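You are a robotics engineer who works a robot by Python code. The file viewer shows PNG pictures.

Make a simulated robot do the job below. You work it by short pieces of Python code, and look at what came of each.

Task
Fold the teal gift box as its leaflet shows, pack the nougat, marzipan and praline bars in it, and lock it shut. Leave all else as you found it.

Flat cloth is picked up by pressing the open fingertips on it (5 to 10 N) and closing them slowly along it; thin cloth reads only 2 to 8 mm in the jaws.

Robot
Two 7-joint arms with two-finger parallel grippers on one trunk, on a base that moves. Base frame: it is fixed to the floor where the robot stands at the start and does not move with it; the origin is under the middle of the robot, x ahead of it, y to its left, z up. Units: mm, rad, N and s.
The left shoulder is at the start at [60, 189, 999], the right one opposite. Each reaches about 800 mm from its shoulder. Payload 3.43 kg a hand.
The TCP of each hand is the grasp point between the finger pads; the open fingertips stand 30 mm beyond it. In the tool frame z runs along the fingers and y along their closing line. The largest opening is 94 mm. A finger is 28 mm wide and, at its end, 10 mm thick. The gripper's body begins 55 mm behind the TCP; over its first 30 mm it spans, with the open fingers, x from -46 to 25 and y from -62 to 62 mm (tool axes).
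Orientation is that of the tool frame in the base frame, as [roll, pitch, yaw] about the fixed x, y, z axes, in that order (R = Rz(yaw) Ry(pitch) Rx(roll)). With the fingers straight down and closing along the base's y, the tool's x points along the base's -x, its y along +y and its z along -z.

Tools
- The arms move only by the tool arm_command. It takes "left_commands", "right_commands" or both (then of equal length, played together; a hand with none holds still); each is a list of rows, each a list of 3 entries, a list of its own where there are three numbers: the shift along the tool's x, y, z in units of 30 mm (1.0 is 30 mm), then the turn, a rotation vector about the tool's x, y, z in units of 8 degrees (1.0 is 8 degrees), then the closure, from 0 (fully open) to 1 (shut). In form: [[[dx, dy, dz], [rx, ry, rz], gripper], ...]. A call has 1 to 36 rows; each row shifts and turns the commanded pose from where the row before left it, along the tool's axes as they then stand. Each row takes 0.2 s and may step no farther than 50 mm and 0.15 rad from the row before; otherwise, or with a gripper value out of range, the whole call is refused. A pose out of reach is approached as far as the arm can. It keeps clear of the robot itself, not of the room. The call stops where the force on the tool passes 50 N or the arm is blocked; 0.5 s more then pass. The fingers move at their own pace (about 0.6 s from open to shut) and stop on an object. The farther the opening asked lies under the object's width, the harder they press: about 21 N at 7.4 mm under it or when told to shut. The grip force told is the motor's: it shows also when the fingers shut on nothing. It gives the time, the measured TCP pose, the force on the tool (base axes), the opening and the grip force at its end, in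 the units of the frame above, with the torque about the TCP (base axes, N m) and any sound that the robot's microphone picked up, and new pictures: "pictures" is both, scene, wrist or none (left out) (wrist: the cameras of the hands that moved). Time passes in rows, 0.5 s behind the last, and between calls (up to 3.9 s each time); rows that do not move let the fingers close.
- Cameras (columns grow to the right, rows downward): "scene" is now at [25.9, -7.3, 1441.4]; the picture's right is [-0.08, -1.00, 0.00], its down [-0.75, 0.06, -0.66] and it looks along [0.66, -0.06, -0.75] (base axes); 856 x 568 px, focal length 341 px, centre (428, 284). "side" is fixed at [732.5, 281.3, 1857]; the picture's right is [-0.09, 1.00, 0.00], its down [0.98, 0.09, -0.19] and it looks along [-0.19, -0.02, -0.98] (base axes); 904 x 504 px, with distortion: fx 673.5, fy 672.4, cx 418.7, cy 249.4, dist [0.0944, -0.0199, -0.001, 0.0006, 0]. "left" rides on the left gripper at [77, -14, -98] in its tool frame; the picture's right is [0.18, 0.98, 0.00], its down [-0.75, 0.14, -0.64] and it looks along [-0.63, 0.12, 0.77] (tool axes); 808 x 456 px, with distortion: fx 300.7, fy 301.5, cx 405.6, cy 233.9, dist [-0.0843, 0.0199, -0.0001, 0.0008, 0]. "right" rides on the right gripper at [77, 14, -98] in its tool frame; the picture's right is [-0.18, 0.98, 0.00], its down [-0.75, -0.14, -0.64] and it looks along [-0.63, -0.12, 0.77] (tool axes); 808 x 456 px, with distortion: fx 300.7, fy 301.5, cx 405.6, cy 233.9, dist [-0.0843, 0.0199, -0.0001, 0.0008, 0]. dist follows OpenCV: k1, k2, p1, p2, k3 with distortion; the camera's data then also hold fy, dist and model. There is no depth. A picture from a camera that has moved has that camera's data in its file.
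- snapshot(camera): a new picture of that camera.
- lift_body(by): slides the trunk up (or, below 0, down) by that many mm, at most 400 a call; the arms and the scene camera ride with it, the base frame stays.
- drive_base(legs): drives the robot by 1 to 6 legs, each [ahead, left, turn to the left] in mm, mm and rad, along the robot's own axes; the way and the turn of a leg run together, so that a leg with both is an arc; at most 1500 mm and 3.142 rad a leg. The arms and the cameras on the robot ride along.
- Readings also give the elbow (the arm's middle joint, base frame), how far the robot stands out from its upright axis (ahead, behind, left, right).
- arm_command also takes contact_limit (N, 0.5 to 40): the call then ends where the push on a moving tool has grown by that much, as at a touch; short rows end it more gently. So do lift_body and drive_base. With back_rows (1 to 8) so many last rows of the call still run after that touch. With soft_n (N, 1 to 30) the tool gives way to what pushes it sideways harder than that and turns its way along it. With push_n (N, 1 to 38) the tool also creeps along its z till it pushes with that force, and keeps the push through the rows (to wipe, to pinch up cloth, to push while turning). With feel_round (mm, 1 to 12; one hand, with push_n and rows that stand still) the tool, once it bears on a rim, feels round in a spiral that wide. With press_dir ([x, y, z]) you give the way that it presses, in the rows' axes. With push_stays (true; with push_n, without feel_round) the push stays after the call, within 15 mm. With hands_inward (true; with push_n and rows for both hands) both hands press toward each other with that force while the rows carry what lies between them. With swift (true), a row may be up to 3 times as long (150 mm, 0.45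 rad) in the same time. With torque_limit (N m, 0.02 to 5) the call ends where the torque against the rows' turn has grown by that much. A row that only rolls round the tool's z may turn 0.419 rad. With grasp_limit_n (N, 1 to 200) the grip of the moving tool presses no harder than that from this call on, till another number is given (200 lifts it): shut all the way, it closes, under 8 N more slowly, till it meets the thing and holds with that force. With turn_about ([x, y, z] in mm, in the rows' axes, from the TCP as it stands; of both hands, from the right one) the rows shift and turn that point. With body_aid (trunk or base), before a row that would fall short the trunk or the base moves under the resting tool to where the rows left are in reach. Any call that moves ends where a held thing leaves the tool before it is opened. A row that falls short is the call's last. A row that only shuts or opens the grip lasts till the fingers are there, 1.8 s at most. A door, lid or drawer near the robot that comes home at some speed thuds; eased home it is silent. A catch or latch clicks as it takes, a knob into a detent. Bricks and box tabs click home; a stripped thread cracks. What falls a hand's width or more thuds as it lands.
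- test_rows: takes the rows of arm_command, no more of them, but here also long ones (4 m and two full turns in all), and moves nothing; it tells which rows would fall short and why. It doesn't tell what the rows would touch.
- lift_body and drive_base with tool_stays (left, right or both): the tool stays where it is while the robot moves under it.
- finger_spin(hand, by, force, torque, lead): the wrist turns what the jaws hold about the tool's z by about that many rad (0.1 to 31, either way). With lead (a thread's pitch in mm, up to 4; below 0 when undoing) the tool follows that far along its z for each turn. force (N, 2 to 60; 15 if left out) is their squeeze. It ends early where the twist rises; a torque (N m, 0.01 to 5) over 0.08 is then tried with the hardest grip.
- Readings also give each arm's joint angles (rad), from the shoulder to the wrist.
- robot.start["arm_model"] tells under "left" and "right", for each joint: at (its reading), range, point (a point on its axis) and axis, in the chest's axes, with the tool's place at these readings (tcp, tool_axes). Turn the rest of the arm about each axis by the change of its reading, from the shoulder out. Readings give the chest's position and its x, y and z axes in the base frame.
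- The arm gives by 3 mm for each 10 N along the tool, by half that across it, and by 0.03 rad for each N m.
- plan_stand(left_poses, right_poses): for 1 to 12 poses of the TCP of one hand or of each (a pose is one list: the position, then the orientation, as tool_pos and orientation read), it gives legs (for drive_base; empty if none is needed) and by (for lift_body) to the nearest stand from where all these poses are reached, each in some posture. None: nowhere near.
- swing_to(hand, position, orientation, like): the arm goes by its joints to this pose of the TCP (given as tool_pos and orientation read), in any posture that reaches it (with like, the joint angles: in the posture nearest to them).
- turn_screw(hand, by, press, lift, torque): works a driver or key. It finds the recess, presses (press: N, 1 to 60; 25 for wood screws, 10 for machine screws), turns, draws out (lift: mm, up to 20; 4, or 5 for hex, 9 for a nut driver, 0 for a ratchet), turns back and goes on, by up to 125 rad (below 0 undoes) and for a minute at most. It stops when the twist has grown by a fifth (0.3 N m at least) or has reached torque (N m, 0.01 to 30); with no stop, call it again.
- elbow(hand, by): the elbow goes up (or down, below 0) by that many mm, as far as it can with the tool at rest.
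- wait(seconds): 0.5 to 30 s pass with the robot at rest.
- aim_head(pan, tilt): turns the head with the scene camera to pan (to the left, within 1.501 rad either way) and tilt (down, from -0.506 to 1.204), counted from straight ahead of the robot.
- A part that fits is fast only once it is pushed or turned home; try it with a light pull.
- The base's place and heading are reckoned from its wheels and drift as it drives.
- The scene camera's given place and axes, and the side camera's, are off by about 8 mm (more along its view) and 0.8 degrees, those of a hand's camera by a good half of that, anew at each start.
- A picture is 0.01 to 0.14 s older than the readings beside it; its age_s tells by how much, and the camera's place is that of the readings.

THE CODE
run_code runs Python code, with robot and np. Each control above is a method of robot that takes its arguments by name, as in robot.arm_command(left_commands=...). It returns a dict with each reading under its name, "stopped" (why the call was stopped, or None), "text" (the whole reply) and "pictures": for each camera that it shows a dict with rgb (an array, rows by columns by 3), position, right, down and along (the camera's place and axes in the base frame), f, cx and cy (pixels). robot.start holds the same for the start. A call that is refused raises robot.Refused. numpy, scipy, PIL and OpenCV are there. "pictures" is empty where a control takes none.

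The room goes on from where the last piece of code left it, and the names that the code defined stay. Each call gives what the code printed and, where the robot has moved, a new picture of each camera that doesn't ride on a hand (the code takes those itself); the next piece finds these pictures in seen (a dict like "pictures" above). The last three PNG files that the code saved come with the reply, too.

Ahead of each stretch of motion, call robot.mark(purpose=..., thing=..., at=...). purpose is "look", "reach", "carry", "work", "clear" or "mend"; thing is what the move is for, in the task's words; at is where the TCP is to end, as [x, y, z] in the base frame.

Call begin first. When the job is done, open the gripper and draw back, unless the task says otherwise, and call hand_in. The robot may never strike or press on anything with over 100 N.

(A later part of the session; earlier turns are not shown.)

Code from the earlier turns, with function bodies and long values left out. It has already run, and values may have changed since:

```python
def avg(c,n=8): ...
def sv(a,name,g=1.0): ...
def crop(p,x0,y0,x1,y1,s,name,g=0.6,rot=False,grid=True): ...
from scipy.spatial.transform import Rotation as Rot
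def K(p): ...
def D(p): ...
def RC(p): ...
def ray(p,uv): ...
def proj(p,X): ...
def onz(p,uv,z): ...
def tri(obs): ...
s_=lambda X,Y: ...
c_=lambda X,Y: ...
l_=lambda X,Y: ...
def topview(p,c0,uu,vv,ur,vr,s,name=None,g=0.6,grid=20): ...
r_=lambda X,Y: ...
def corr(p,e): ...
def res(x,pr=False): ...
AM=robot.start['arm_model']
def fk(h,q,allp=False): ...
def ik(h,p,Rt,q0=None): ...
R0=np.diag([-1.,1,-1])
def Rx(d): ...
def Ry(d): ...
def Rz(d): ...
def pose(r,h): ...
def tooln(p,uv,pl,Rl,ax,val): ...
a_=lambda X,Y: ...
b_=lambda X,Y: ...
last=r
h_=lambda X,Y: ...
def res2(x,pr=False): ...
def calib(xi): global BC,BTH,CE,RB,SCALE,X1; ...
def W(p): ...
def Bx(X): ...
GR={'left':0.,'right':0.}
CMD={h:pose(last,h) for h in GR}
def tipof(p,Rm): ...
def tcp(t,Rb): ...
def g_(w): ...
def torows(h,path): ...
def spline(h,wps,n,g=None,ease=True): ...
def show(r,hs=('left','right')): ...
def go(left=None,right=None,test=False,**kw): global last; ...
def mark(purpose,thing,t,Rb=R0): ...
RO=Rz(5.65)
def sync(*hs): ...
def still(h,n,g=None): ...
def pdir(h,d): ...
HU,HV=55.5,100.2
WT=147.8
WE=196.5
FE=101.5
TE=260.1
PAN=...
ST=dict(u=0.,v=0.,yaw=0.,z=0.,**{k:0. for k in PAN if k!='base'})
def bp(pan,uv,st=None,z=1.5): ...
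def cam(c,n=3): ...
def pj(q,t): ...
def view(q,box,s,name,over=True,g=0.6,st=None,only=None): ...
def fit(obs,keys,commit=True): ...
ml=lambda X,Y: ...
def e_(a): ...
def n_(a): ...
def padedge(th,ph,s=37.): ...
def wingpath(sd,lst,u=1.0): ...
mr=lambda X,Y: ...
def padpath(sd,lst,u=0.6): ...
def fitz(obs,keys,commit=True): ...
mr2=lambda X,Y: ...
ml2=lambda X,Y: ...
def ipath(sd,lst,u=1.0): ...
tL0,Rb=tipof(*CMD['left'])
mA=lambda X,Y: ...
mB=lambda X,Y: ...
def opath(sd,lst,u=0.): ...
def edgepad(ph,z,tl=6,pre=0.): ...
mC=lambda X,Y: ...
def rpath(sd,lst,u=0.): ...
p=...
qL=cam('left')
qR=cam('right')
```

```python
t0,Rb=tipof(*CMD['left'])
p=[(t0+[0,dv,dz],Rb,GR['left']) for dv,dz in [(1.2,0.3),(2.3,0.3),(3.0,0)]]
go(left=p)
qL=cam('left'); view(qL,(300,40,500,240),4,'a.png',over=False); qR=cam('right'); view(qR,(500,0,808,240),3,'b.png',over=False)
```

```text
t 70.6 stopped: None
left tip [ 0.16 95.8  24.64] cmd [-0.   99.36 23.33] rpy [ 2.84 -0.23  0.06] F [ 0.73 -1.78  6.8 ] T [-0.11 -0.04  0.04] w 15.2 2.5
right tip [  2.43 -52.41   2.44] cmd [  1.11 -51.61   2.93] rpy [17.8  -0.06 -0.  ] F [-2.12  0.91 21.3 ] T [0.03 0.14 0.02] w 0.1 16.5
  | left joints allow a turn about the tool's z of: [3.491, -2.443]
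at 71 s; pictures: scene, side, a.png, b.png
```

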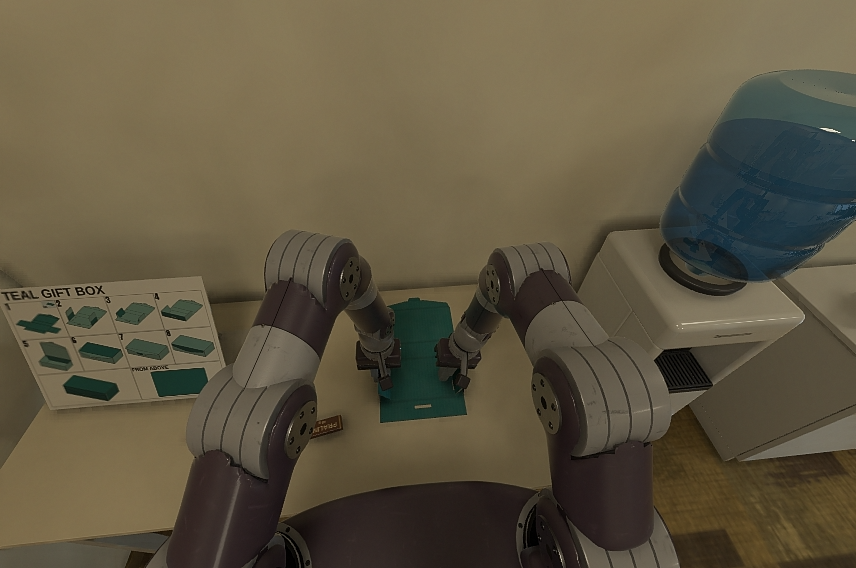

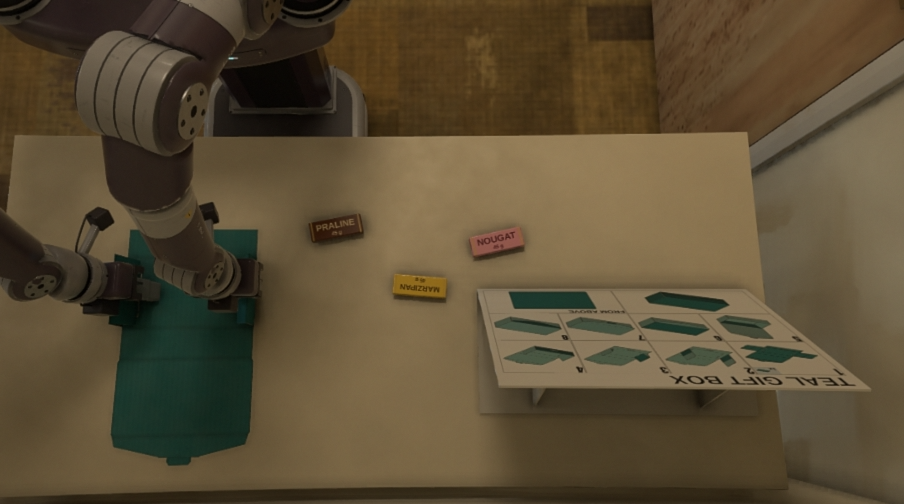

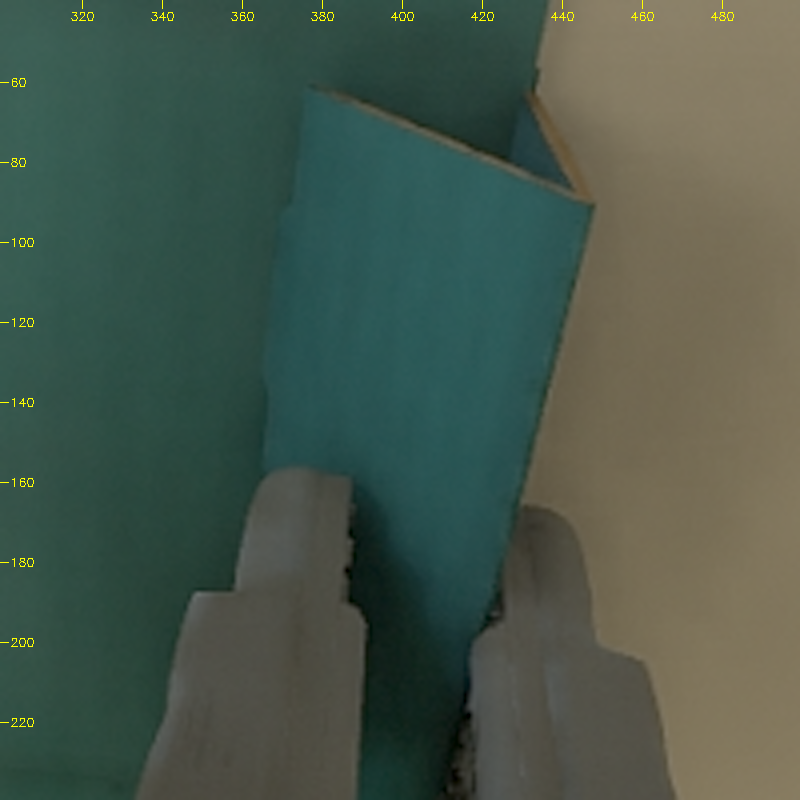

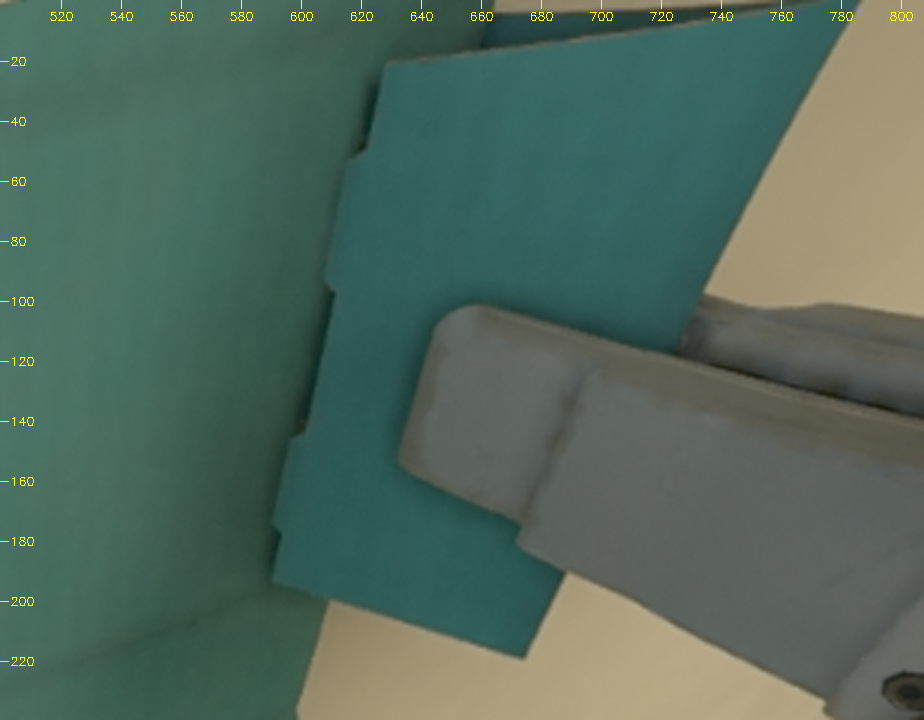

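```python
t0,Rb=tipof(*CMD['left'])
p=[(t0+[0,dv,dz],Rb,g_(w)) for dv,dz,w in [(0.5,1.2,14),(1.3,1.4,10.8),(1.5,1.0,10.8)]]
go(left=p)
qL=cam('left'); view(qL,(300,40,500,240),4,'a.png',over=False); qR=cam('right'); view(qR,(500,0,808,240),3,'b.png',over=False)
```

```text
t 71.5 stopped: None
left tip [ 0.85 97.68 24.93] cmd [ -0.   100.86  24.33] rpy [ 2.73 -0.23  0.06] F [-0.79 -1.93 -0.4 ] T [-0.18  0.02 -0.01] w 12.5 4.9
right tip [  2.38 -52.41   2.44] cmd [  1.11 -51.61   2.93] rpy [17.8   0.06 -0.  ] F [-3.15  0.61 21.7 ] T [ 0.05  0.08 -0.02] w 0.1 16.2
  | left joints allow a turn about the tool's z of: [3.491, -2.443]
  | heard: click, click
at 72 s; pictures: scene, side, a.png, b.png
```

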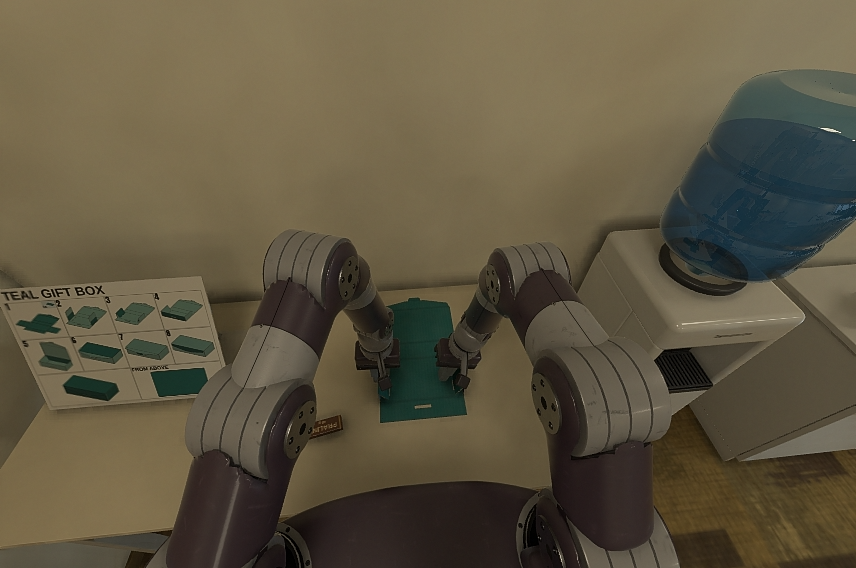

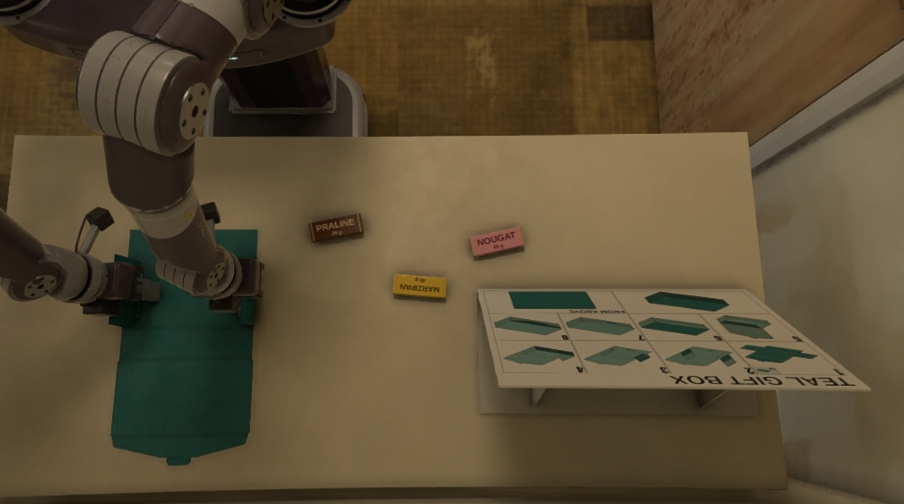

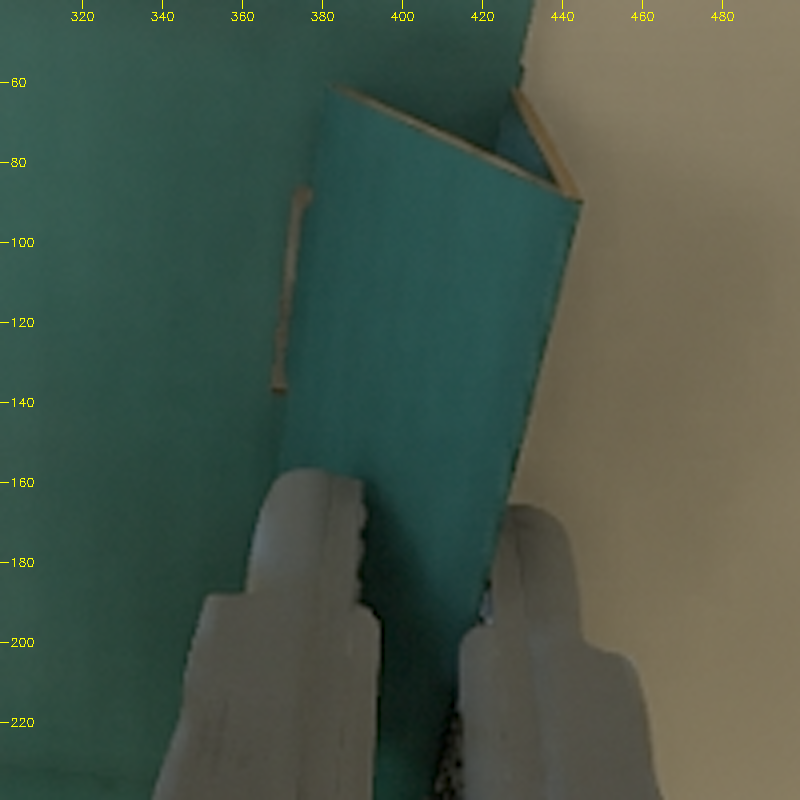

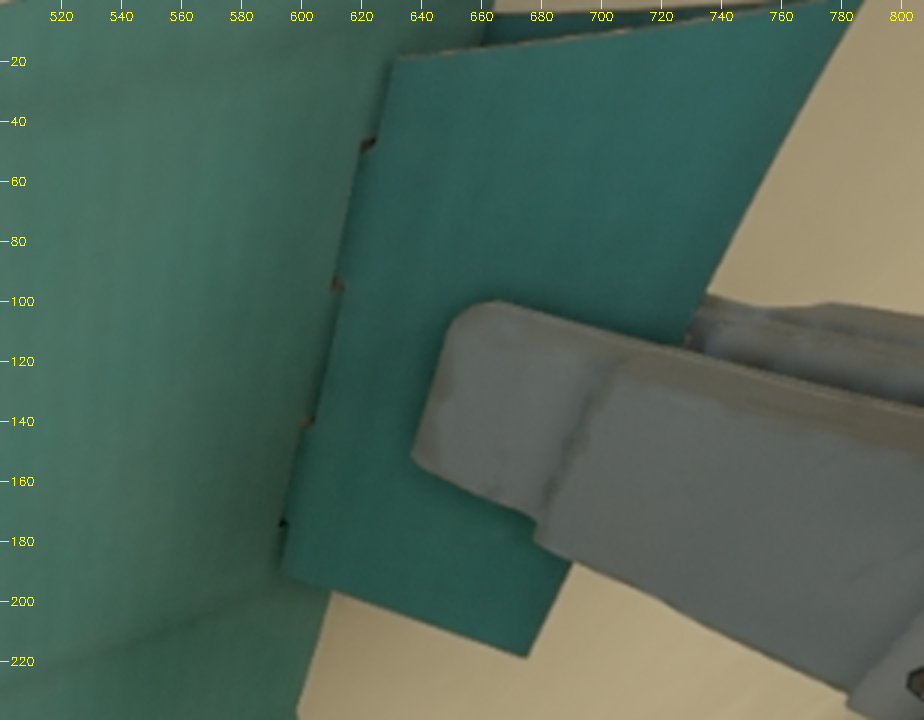

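```python
sync(); ST.update(u=0.,v=1.2)
tP,RP=tipof(*CMD['left'])
def rock(a,dz=0.):
    c=np.array([ST['u']+(HU if a>0 else -HU),0,0.]); Rm=Ry(a)
    return (c+Rm@(tP-c)+[0,0,dz],Rm@RP,1.0)
RF=Ry(-40)@R0
# right hand's inner command lies ~6.5 mm under the measured pose while it presses
t,Rb=tipof(*CMD['right']); CMD['right']=tcp(t+[0.5,0,-6.5],Rb)
pr_=spline('right',[([-12,-48,18],Ry(-4)@Rx(15)@R0),([-95,-32,24],Ry(-32)@Rx(3)@R0),([-124,-28,14],RF)],10)
pr_+=[pr_[-1]]*3
pl_=[rock(0)]*8+[rock(a) for a in (1.5,5,9,12.5,14)]
go(pl_,pr_,test=True)
```

```text
right hand would fall short: row 5, 6, 7, 8, 9, 10 (row 5: joint 3 at its end (1 is at the shoulder); short by 8.0 mm and 0.035 rad; the last pose is in reach with the trunk moved by -250.0 mm; with body_aid the robot looks for a place from which the rows are in reach)
at 72 s; pictures: scene, side
```

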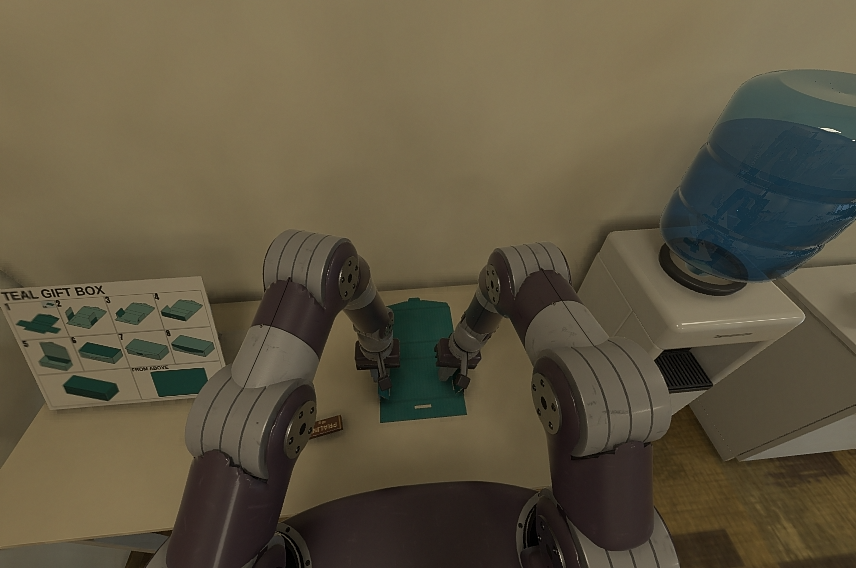

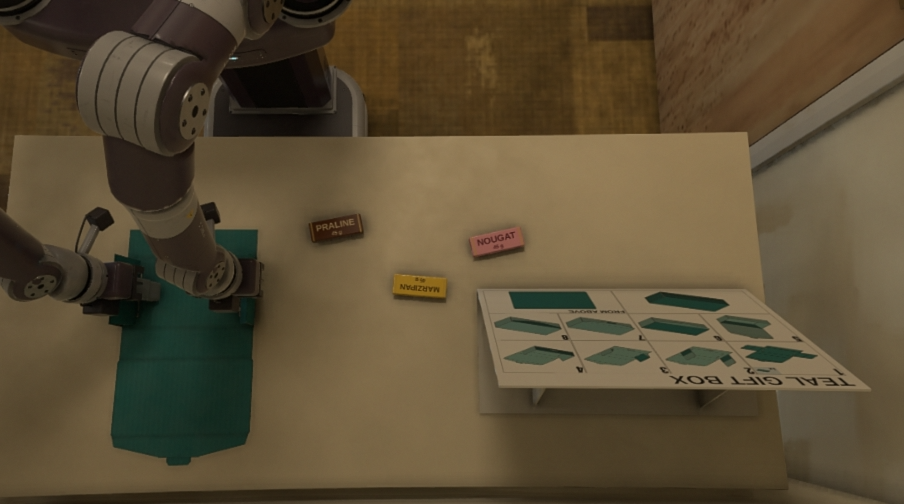

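```python
print(last['right_joint angles'],last['left_joint angles'],last['chest position'],last['right_elbow'])
def ikb(h,t,Rb,q0=None,shift=(0,0,0)):
    p,Rm=tcp(t,Rb); A=np.array(last['chest axes']).T; c=np.array(last['chest position'])+RO@np.array(shift,float)
    return ik(h,A.T@(p-c),A.T@Rm,last[h+'_joint angles'] if q0 is None else q0)
q=None
for a in pr_[:10]:
    q,e=ikb('right',a[0],a[1],q); print(a[0],q,round(e,1))
for pitch,roll,yaw,v in [(30,0,0,-28),(20,0,0,-28),(10,0,0,-28),(0,0,0,-28),(30,18,0,-28),(30,30,0,-28),(30,0,0,20),(30,-15,0,20),(30,0,25,-28)]:
    Rt=Rz(yaw)@Ry(-pitch)@Rx(roll)@R0
    print(pitch,roll,yaw,v,end=': '); go(right=spline('right',[([-120,v,14],Rt)],10),test=True)
```

```text
[-0.086, 0.682, 0.778, 1.382, 0.887, 0.407, -0.742] [-0.346, 0.988, 0.035, 1.826, -0.152, 0.311, 0.482] [193.1, -103.6, 1149.4] [530.2, -237.2, 1255.5]
[ -5.33 -49.85  11.03] [-0.11  0.6   0.84  1.42  0.94  0.35 -0.78] 0.0
[-16.34 -46.95  18.72] [-0.15  0.46  0.99  1.42  1.05  0.27 -0.86] 0.0
[-29.01 -44.04  20.55] [-0.2   0.26  1.26  1.34  1.19  0.19 -0.96] 0.0
[-42.66 -41.15  22.05] [-0.26  0.02  1.56  1.23  1.28  0.11 -1.  ] 0.0
[-56.95 -38.41  23.1 ] [-0.34 -0.09  1.66  1.29  2.86  0.09 -2.52] 0.8
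[-71.64 -35.82  23.72] [-0.34 -0.12  1.66  1.38  2.86  0.2  -2.54] 20.8
[-86.44 -33.37  23.97] [-0.33 -0.14  1.66  1.48  2.86  0.31 -2.58] 39.7
[-100.85  -31.11   23.27] [-0.31 -0.14  1.66  1.56  2.86  0.45 -2.62] 56.4
[-114.04  -29.29   18.42] [-0.27 -0.08  1.66  1.61  2.86  0.63 -2.69] 70.2
[-124.  -28.   14.] [-0.23  0.01  1.66  1.64  2.86  0.8  -2.76] 79.6
30 0 0 -28: right hand would fall short: row 6, 7, 8, 9, 10 (row 6: joint 3 at its end (1 is at the shoulder); short by 15.0 mm and 0.07 rad; the last pose is in reach with the trunk moved by 100.0 mm; with body_aid the robot looks for a place from which the rows are in reach)
20 0 0 -28: every row is in reach
10 0 0 -28: every row is in reach
0 0 0 -28: every row is in reach
30 18 0 -28: right hand would fall short: row 9, 10 (row 9: joint 3, 5 at its end (1 is at the shoulder); short by 7.0 mm and 0.035 rad; another posture of the arm reaches the last pose; with body_aid the robot looks for a place from which the rows are in reach)
30 30 0 -28: every row is in reach
30 0 0 20: right hand would fall short: row 6, 7, 8, 9, 10 (row 6: joint 3 at its end (1 is at the shoulder); short by 19.0 mm and 0.07 rad; the last pose is in reach with the trunk moved by 100.0 mm; with body_aid the robot looks for a place from which the rows are in reach)
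30 -15 0 20: every row is in reach
30 0 25 -28: right hand would fall short: row 8, 9, 10 (row 8: joint 3, 5 at its end (1 is at the shoulder); short by 12.0 mm and 0.052 rad; another posture of the arm reaches the last pose; with body_aid the robot looks for a place from which the rows are in reach)
at 72 s; pictures: scene, side
```

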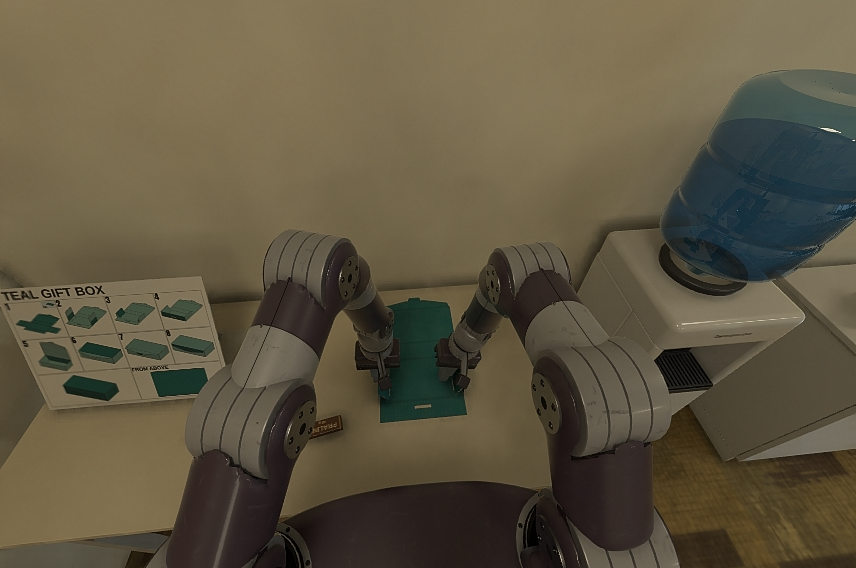

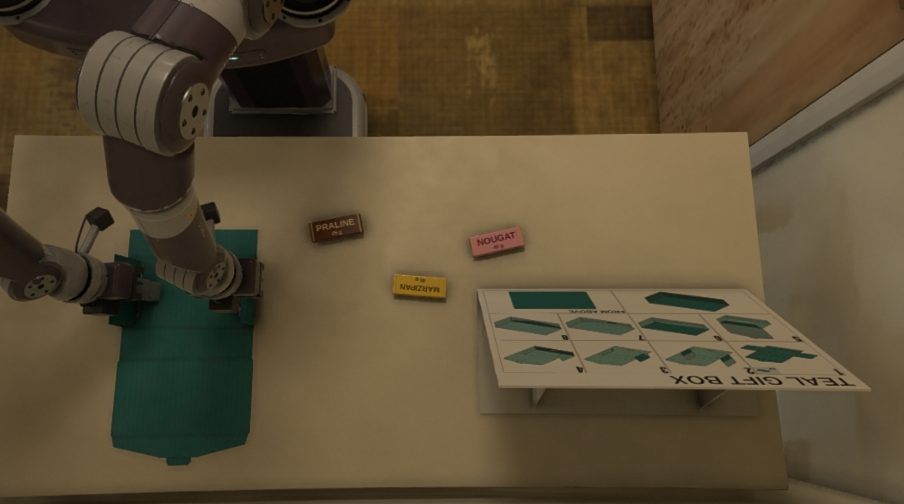

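```python
A_=np.array(last['chest axes']).T
SH={h:Bx(np.array(last['chest position'])+A_@np.array(AM[h]['point'][1])) for h in GR}; print(SH)
def inplane(h,t,a,Rb0=R0):
    az=np.degrees(np.arctan2(t[1]-SH[h][1],t[0]-SH[h][0])); return Rz(az)@Ry(-a)@Rz(-az)@Rb0
for pitch in (40,35,30):
    RF=Ry(-pitch)@R0
    w=[([-8,-50,20],inplane('right',[-8,-50],4)),([-60,-42,25],inplane('right',[-60,-42],20)),([-98,-34,24],inplane('right',[-98,-34],pitch-4)),([-122,-28,14],RF)]
    pr_=spline('right',w,12)
    go(right=pr_,test=True)
    q=None
    for a in pr_:
        q,e=ikb('right',a[0],a[1],q)
        if pitch==40: print(a[0],q,round(e,1))
```

```text
{'left': array([-376.21,  217.76,  369.32]), 'right': array([-372.32, -159.93,  369.38])}
right hand would fall short: row 10, 11, 12 (row 10: the arm would meet the robot's body; short by 11.0 mm and 0.087 rad; the last pose is in reach with the trunk moved by -250.0 mm; with body_aid the robot looks for a place from which the rows are in reach)
[  2.34 -52.29   2.41] [-0.12  0.7   0.73  1.42  0.81  0.35 -0.64] 0.0
[  0.16 -51.78  10.12] [-0.17  0.7   0.65  1.52  0.68  0.27 -0.47] 0.0
[ -4.2  -50.81  17.13] [-0.24  0.74  0.51  1.66  0.38  0.19 -0.13] 0.0
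[-12.08 -49.3   21.16] [-0.29  0.71  0.5   1.74  0.04  0.08  0.26] 0.0
[-34.33 -46.02  23.82] [-0.31  0.63  0.58  1.87 -0.04 -0.17  0.36] 0.0
[-59.2  -42.14  25.  ] [-0.35  0.57  0.69  1.98 -0.   -0.44  0.36] 0.0
[-77.09 -38.64  24.82] [-0.38  0.55  0.81  2.03 -0.01 -0.7   0.39] 0.0
[-92.14 -35.35  24.32] [-0.41  0.55  0.92  2.04 -0.   -0.95  0.42] 0.0
[-103.43  -32.73   23.26] [-0.52  0.57  0.98  2.04  0.12 -1.07  0.43] 0.0
[-112.1   -30.64   20.38] [-0.69  0.6   0.98  2.03  0.34 -1.08  0.44] 0.0
[-118.22  -29.06   16.92] [-0.83  0.63  0.97  2.01  0.51 -1.06  0.44] 0.0
[-122.  -28.   14.] [-0.92  0.67  0.95  1.98  0.64 -1.03  0.43] 0.0
right hand would fall short: row 11, 12 (row 11: the arm would meet the robot's body; short by 8.0 mm and 0.07 rad; the last pose is in reach with the trunk moved by 150.0 mm; with body_aid the robot looks for a place from which the rows are in reach)
right hand would fall short: row 12 (row 12: the arm would meet the robot's body; short by 5.0 mm and 0.052 rad; the last pose is in reach with the trunk moved by 100.0 mm; with body_aid the robot looks for a place from which the rows are in reach)
at 72 s; pictures: scene, side
```

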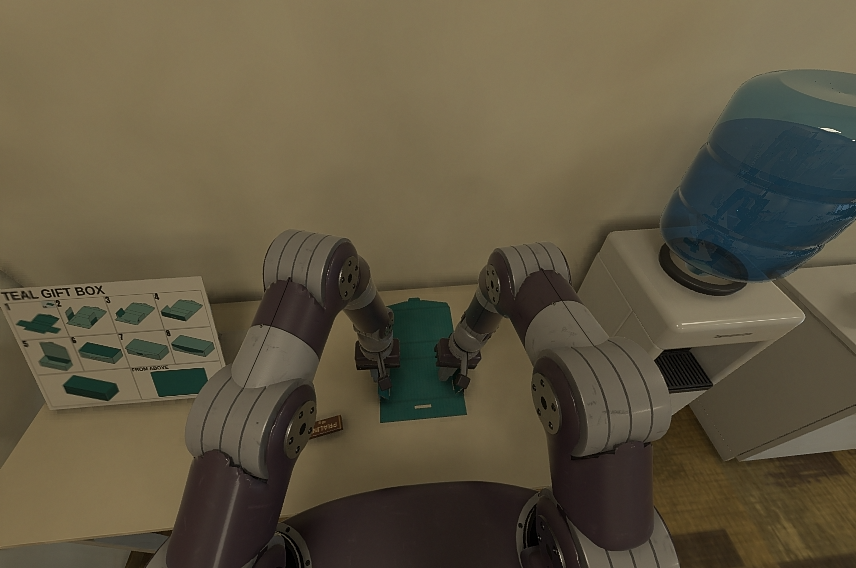

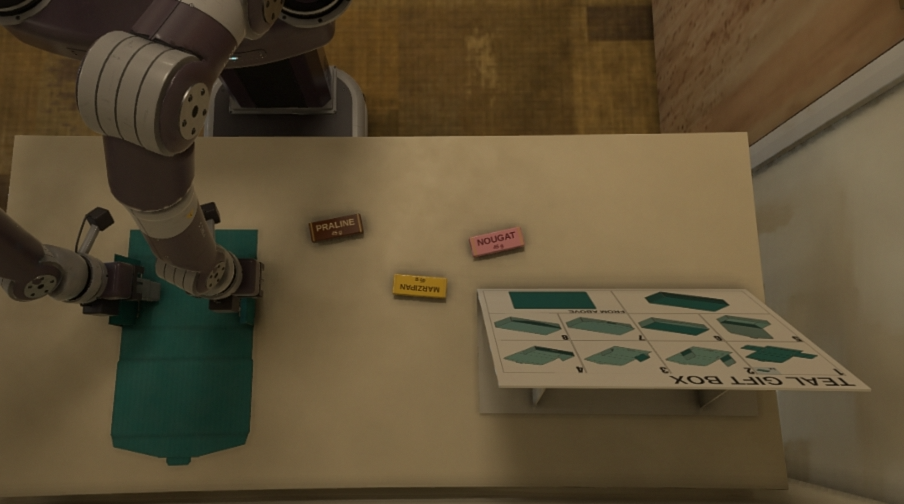

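```python
def rock(a,dz=0.,du=30.):
    c=np.array([HU if a>0 else -HU,0,0.]); Rm=Ry(a)
    return (c+Rm@(tP-c)+[du,0,dz],Rm@RP,1.0)
RF=Ry(-35)@R0
w=[([-6,-50,20],inplane('right',[-6,-50],4)),([-50,-42,25],inplane('right',[-50,-42],20)),([-78,-34,22],inplane('right',[-78,-34],32)),([-88,-30,12],RF)]
pr_=spline('right',w,11); pr_+=[pr_[-1]]*3
pl_=[rock(0,0,d) for d in (0,0,0,0,3,9,17,24,29)]+[rock(a) for a in (1.5,5,9,12.5,14)]
go(pl_,pr_,test=True)
```

```text
every row is in reach
at 72 s; pictures: scene, side
```

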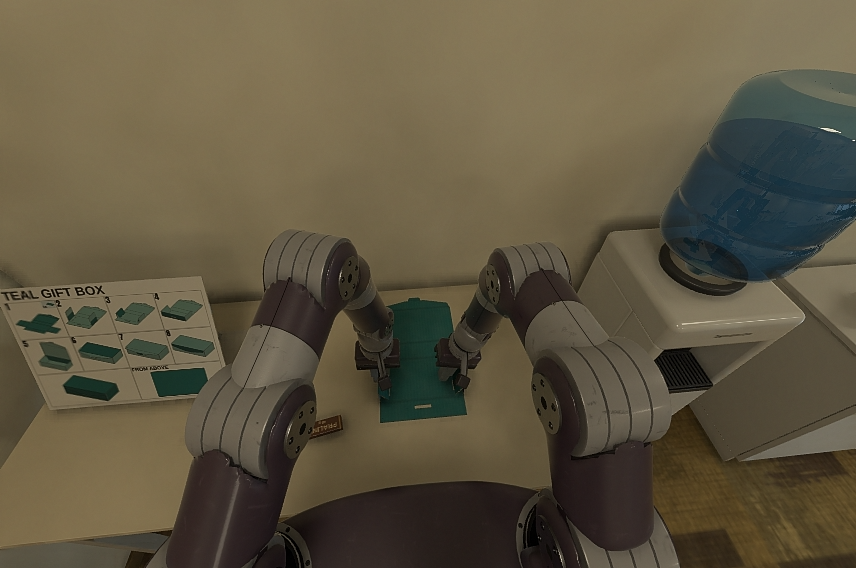

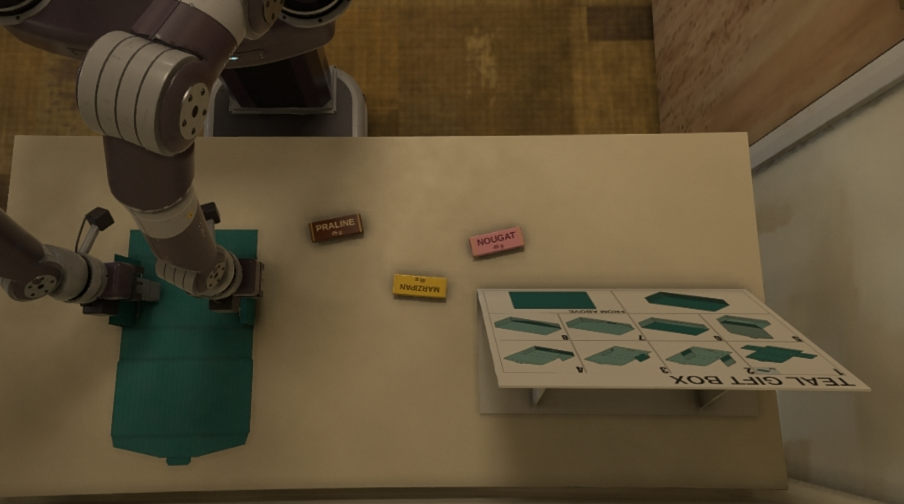

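```python
mark('reach','teal gift box, front wall',pr_[-1][0],RF)
go(pl_,pr_,grasp_limit_n=8)
print(last['right_joint angles'],last['left_joint angles'])
ST.update(u=30,pitch=14)
def bp(pan,uv,st=None,z=1.5):
    st=st or ST; X=np.array([uv[0],uv[1],z],float)
    while PAN[pan][0]:
        (pu,pv),(au,av)=PAN[pan][1]; c=np.array([pu,pv,0.75])
        X=c+Rot.from_rotvec(np.radians(st[pan])*np.array([au,av,0.])).apply(X-c); pan=PAN[pan][0]
    a=st.get('pitch',0); c=np.array([HU if a>0 else -HU,0,0.]); X=c+Ry(a)@(X-c)
    return Rz(st['yaw'])@X+[st['u'],st['v'],st['z']]
qR=cam('right'); mr3=view(qR,(0,0,808,400),2,'a.png'); qL=cam('left'); ml3=view(qL,(0,0,808,330),2,'b.png')
```

```text
t 74.6 stopped: None
left tip [39.22 99.89 36.78] cmd [38.51 97.68 37.41] rpy [ 2.67 13.64 -0.17] F [-0.69 -0.84  3.1 ] T [-0.15 -0.16  0.01] w 11.9 6.9
right tip [-90.57 -27.36  10.23] cmd [-88. -30.  12.] rpy [  0.44 -35.01  -0.06] F [0.85 0.42 0.5 ] T [-0.02 -0.01  0.  ] w 0.1 16.5
  | left joints allow a turn about the tool's z of: [3.142, -2.618]
  | right joints allow a turn about the tool's z of: [2.793, -3.316]
[-0.724, 0.803, 0.639, 2.133, 0.48, -0.976, 0.351] [-0.281, 1.19, -0.106, 1.454, 0.023, 0.845, 0.244]
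at 75 s; pictures: scene, side, a.png, b.png
```

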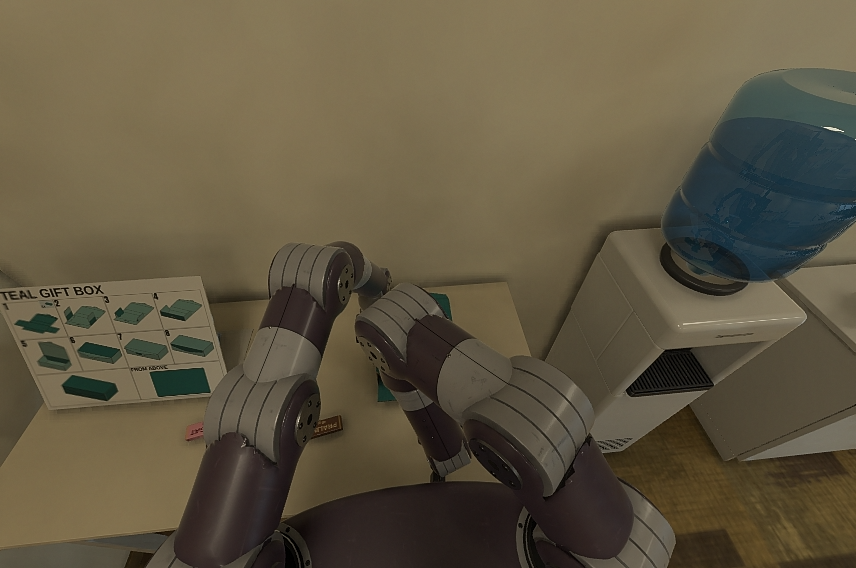

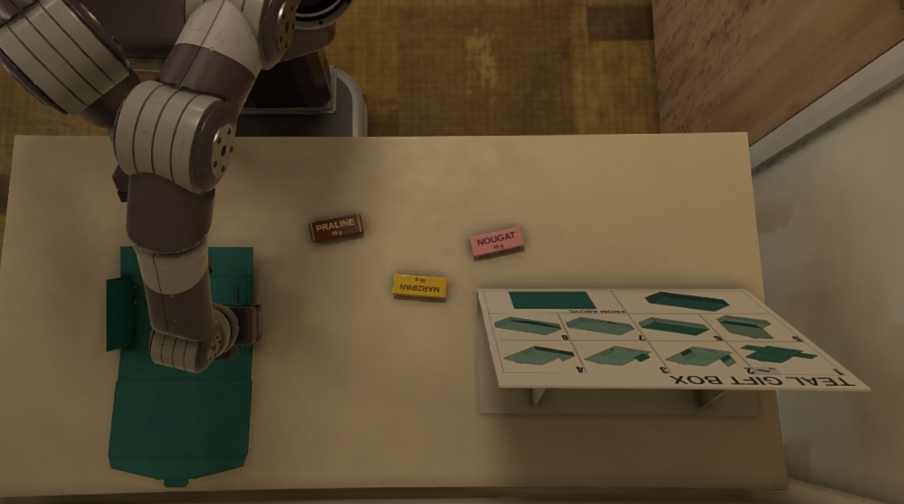

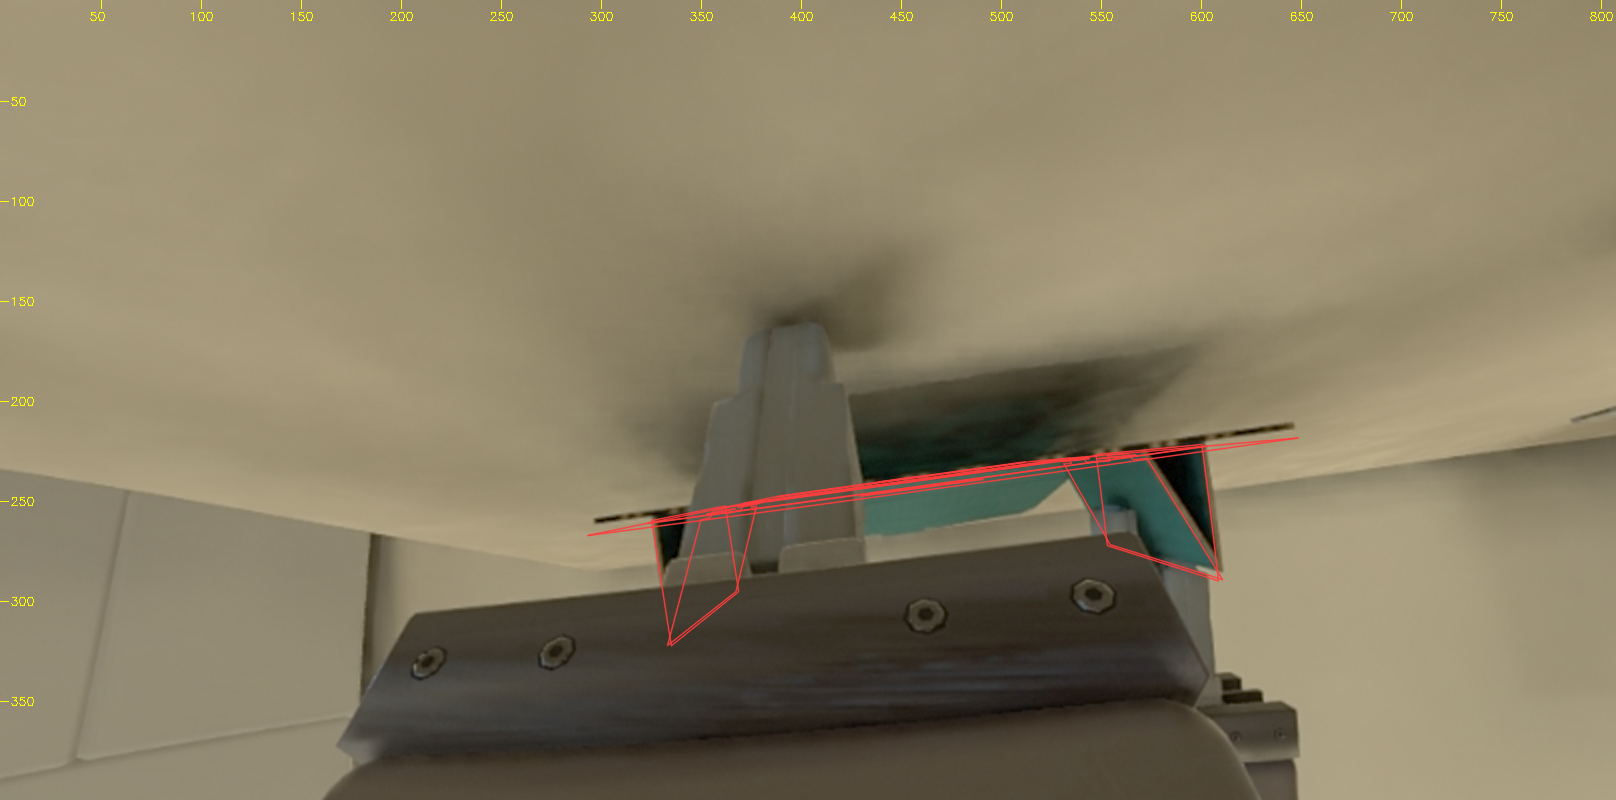

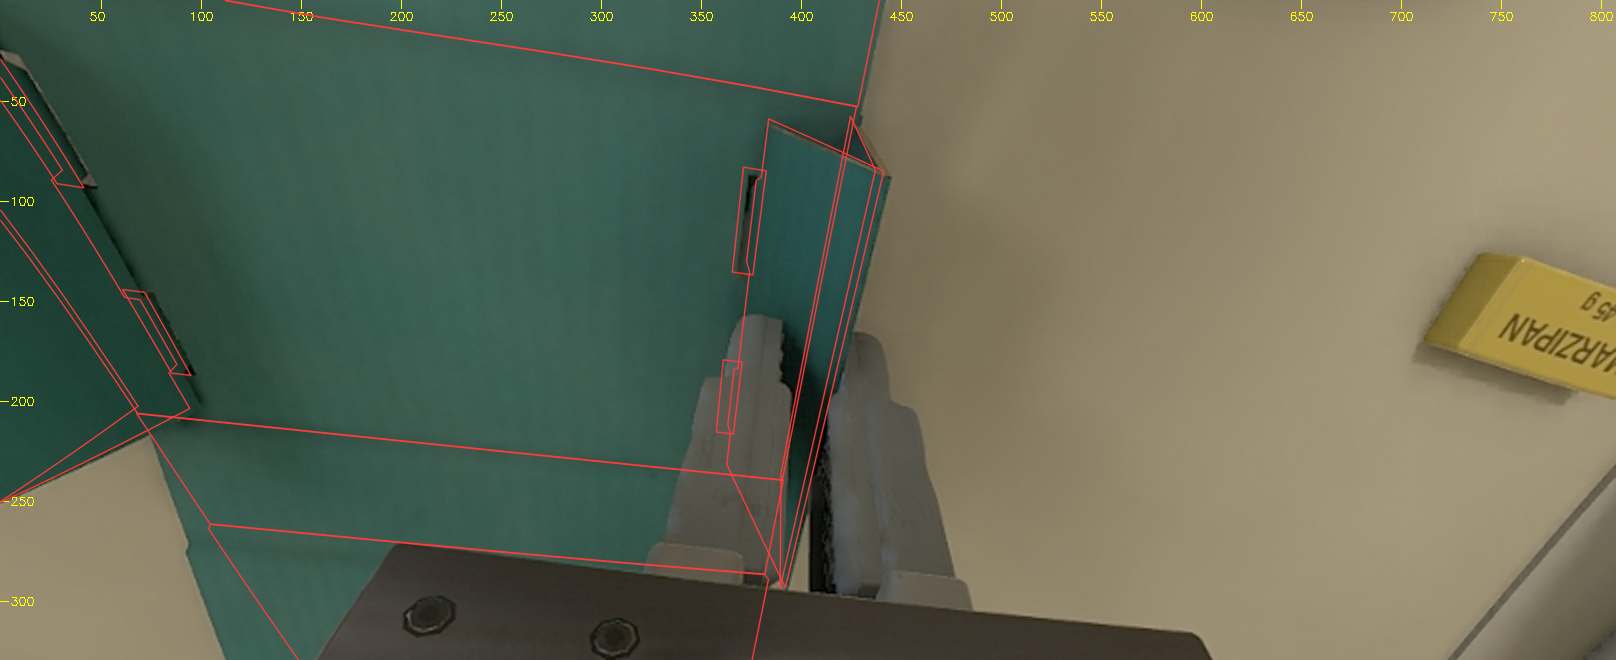

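```python
qS=cam('side')
ST.update(back=-14)
fitz([(qR,'front',(-FE,-100.5),.75,mr3(595,521)),(qR,'front',(-FE,100.5),.75,mr3(1294,425)),(qS,'front',(-FE,-100.5),1.5,(121,246.3)),(qS,'front',(-FE,100.5),1.5,(253.5,247)),(qS,'tongue',(TE,0),1.5,(175.5,486))],['u','v','yaw','front'])
print(bp('front',(-FE,-28),z=0))
sync('right'); U=bp('base',(-HU,-28),dict(ST,pitch=0))[0]+HU
pr_=[(np.array([U+u,-28,z]),RF,1.0) for u,z in [(-112,10.5),(-101,10.5),(-97.8,10.5),(-96,10.5),(-91.8,10.5),(-85.3,11.3),(-79.9,15.3),(-75,19.6),(-70,21.6),(-67.5,21.7)]]
pl_=[rock(a,dz) for a,dz in [(14,0),(14,0),(11,0),(7,0),(3,0),(0,0),(0,-1.5),(0,-1.5),(0,-1.5),(0,-1.5)]]
mark('work','teal gift box, front wall',pr_[-1][0],RF)
go(pl_,pr_)
ST.update(pitch=0,back=0,front=90)
qR=cam('right'); mr3=view(qR,(200,100,700,350),3,'a.png',only=['front','oL','oR']); qL=cam('left'); ml3=view(qL,(0,0,500,260),3,'b.png',only=['front','oL','oR'])
```

```text
{'u': 36.19, 'v': -1.45, 'yaw': -4.76, 'front': -5.12} res [  2.6  -2.9  -6.5   4.4   1.8  -1.6   0.7   7.8   8.6 -20.7]
[-63.38 -21.25  33.94]
t 76.8 stopped: None
left tip [32.12 99.34 26.34] cmd [30.85 97.68 23.43] rpy [ 2.78 -0.34  0.17] F [ 2.84  1.33 10.4 ] T [-0.16  0.04  0.2 ] w 11.9 7.2
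right tip [-33.17 -28.83  21.38] cmd [-33.44 -28.    21.7 ] rpy [ -0.38 -34.84  -0.  ] F [-2.1 -0.9 -0.1] T [-0.01  0.04  0.01] w 0.1 16.4
  | left joints allow a turn about the tool's z of: [3.316, -2.443]
  | right joints allow a turn about the tool's z of: [3.142, -3.142]
at 77 s; pictures: scene, side, a.png, b.png
```

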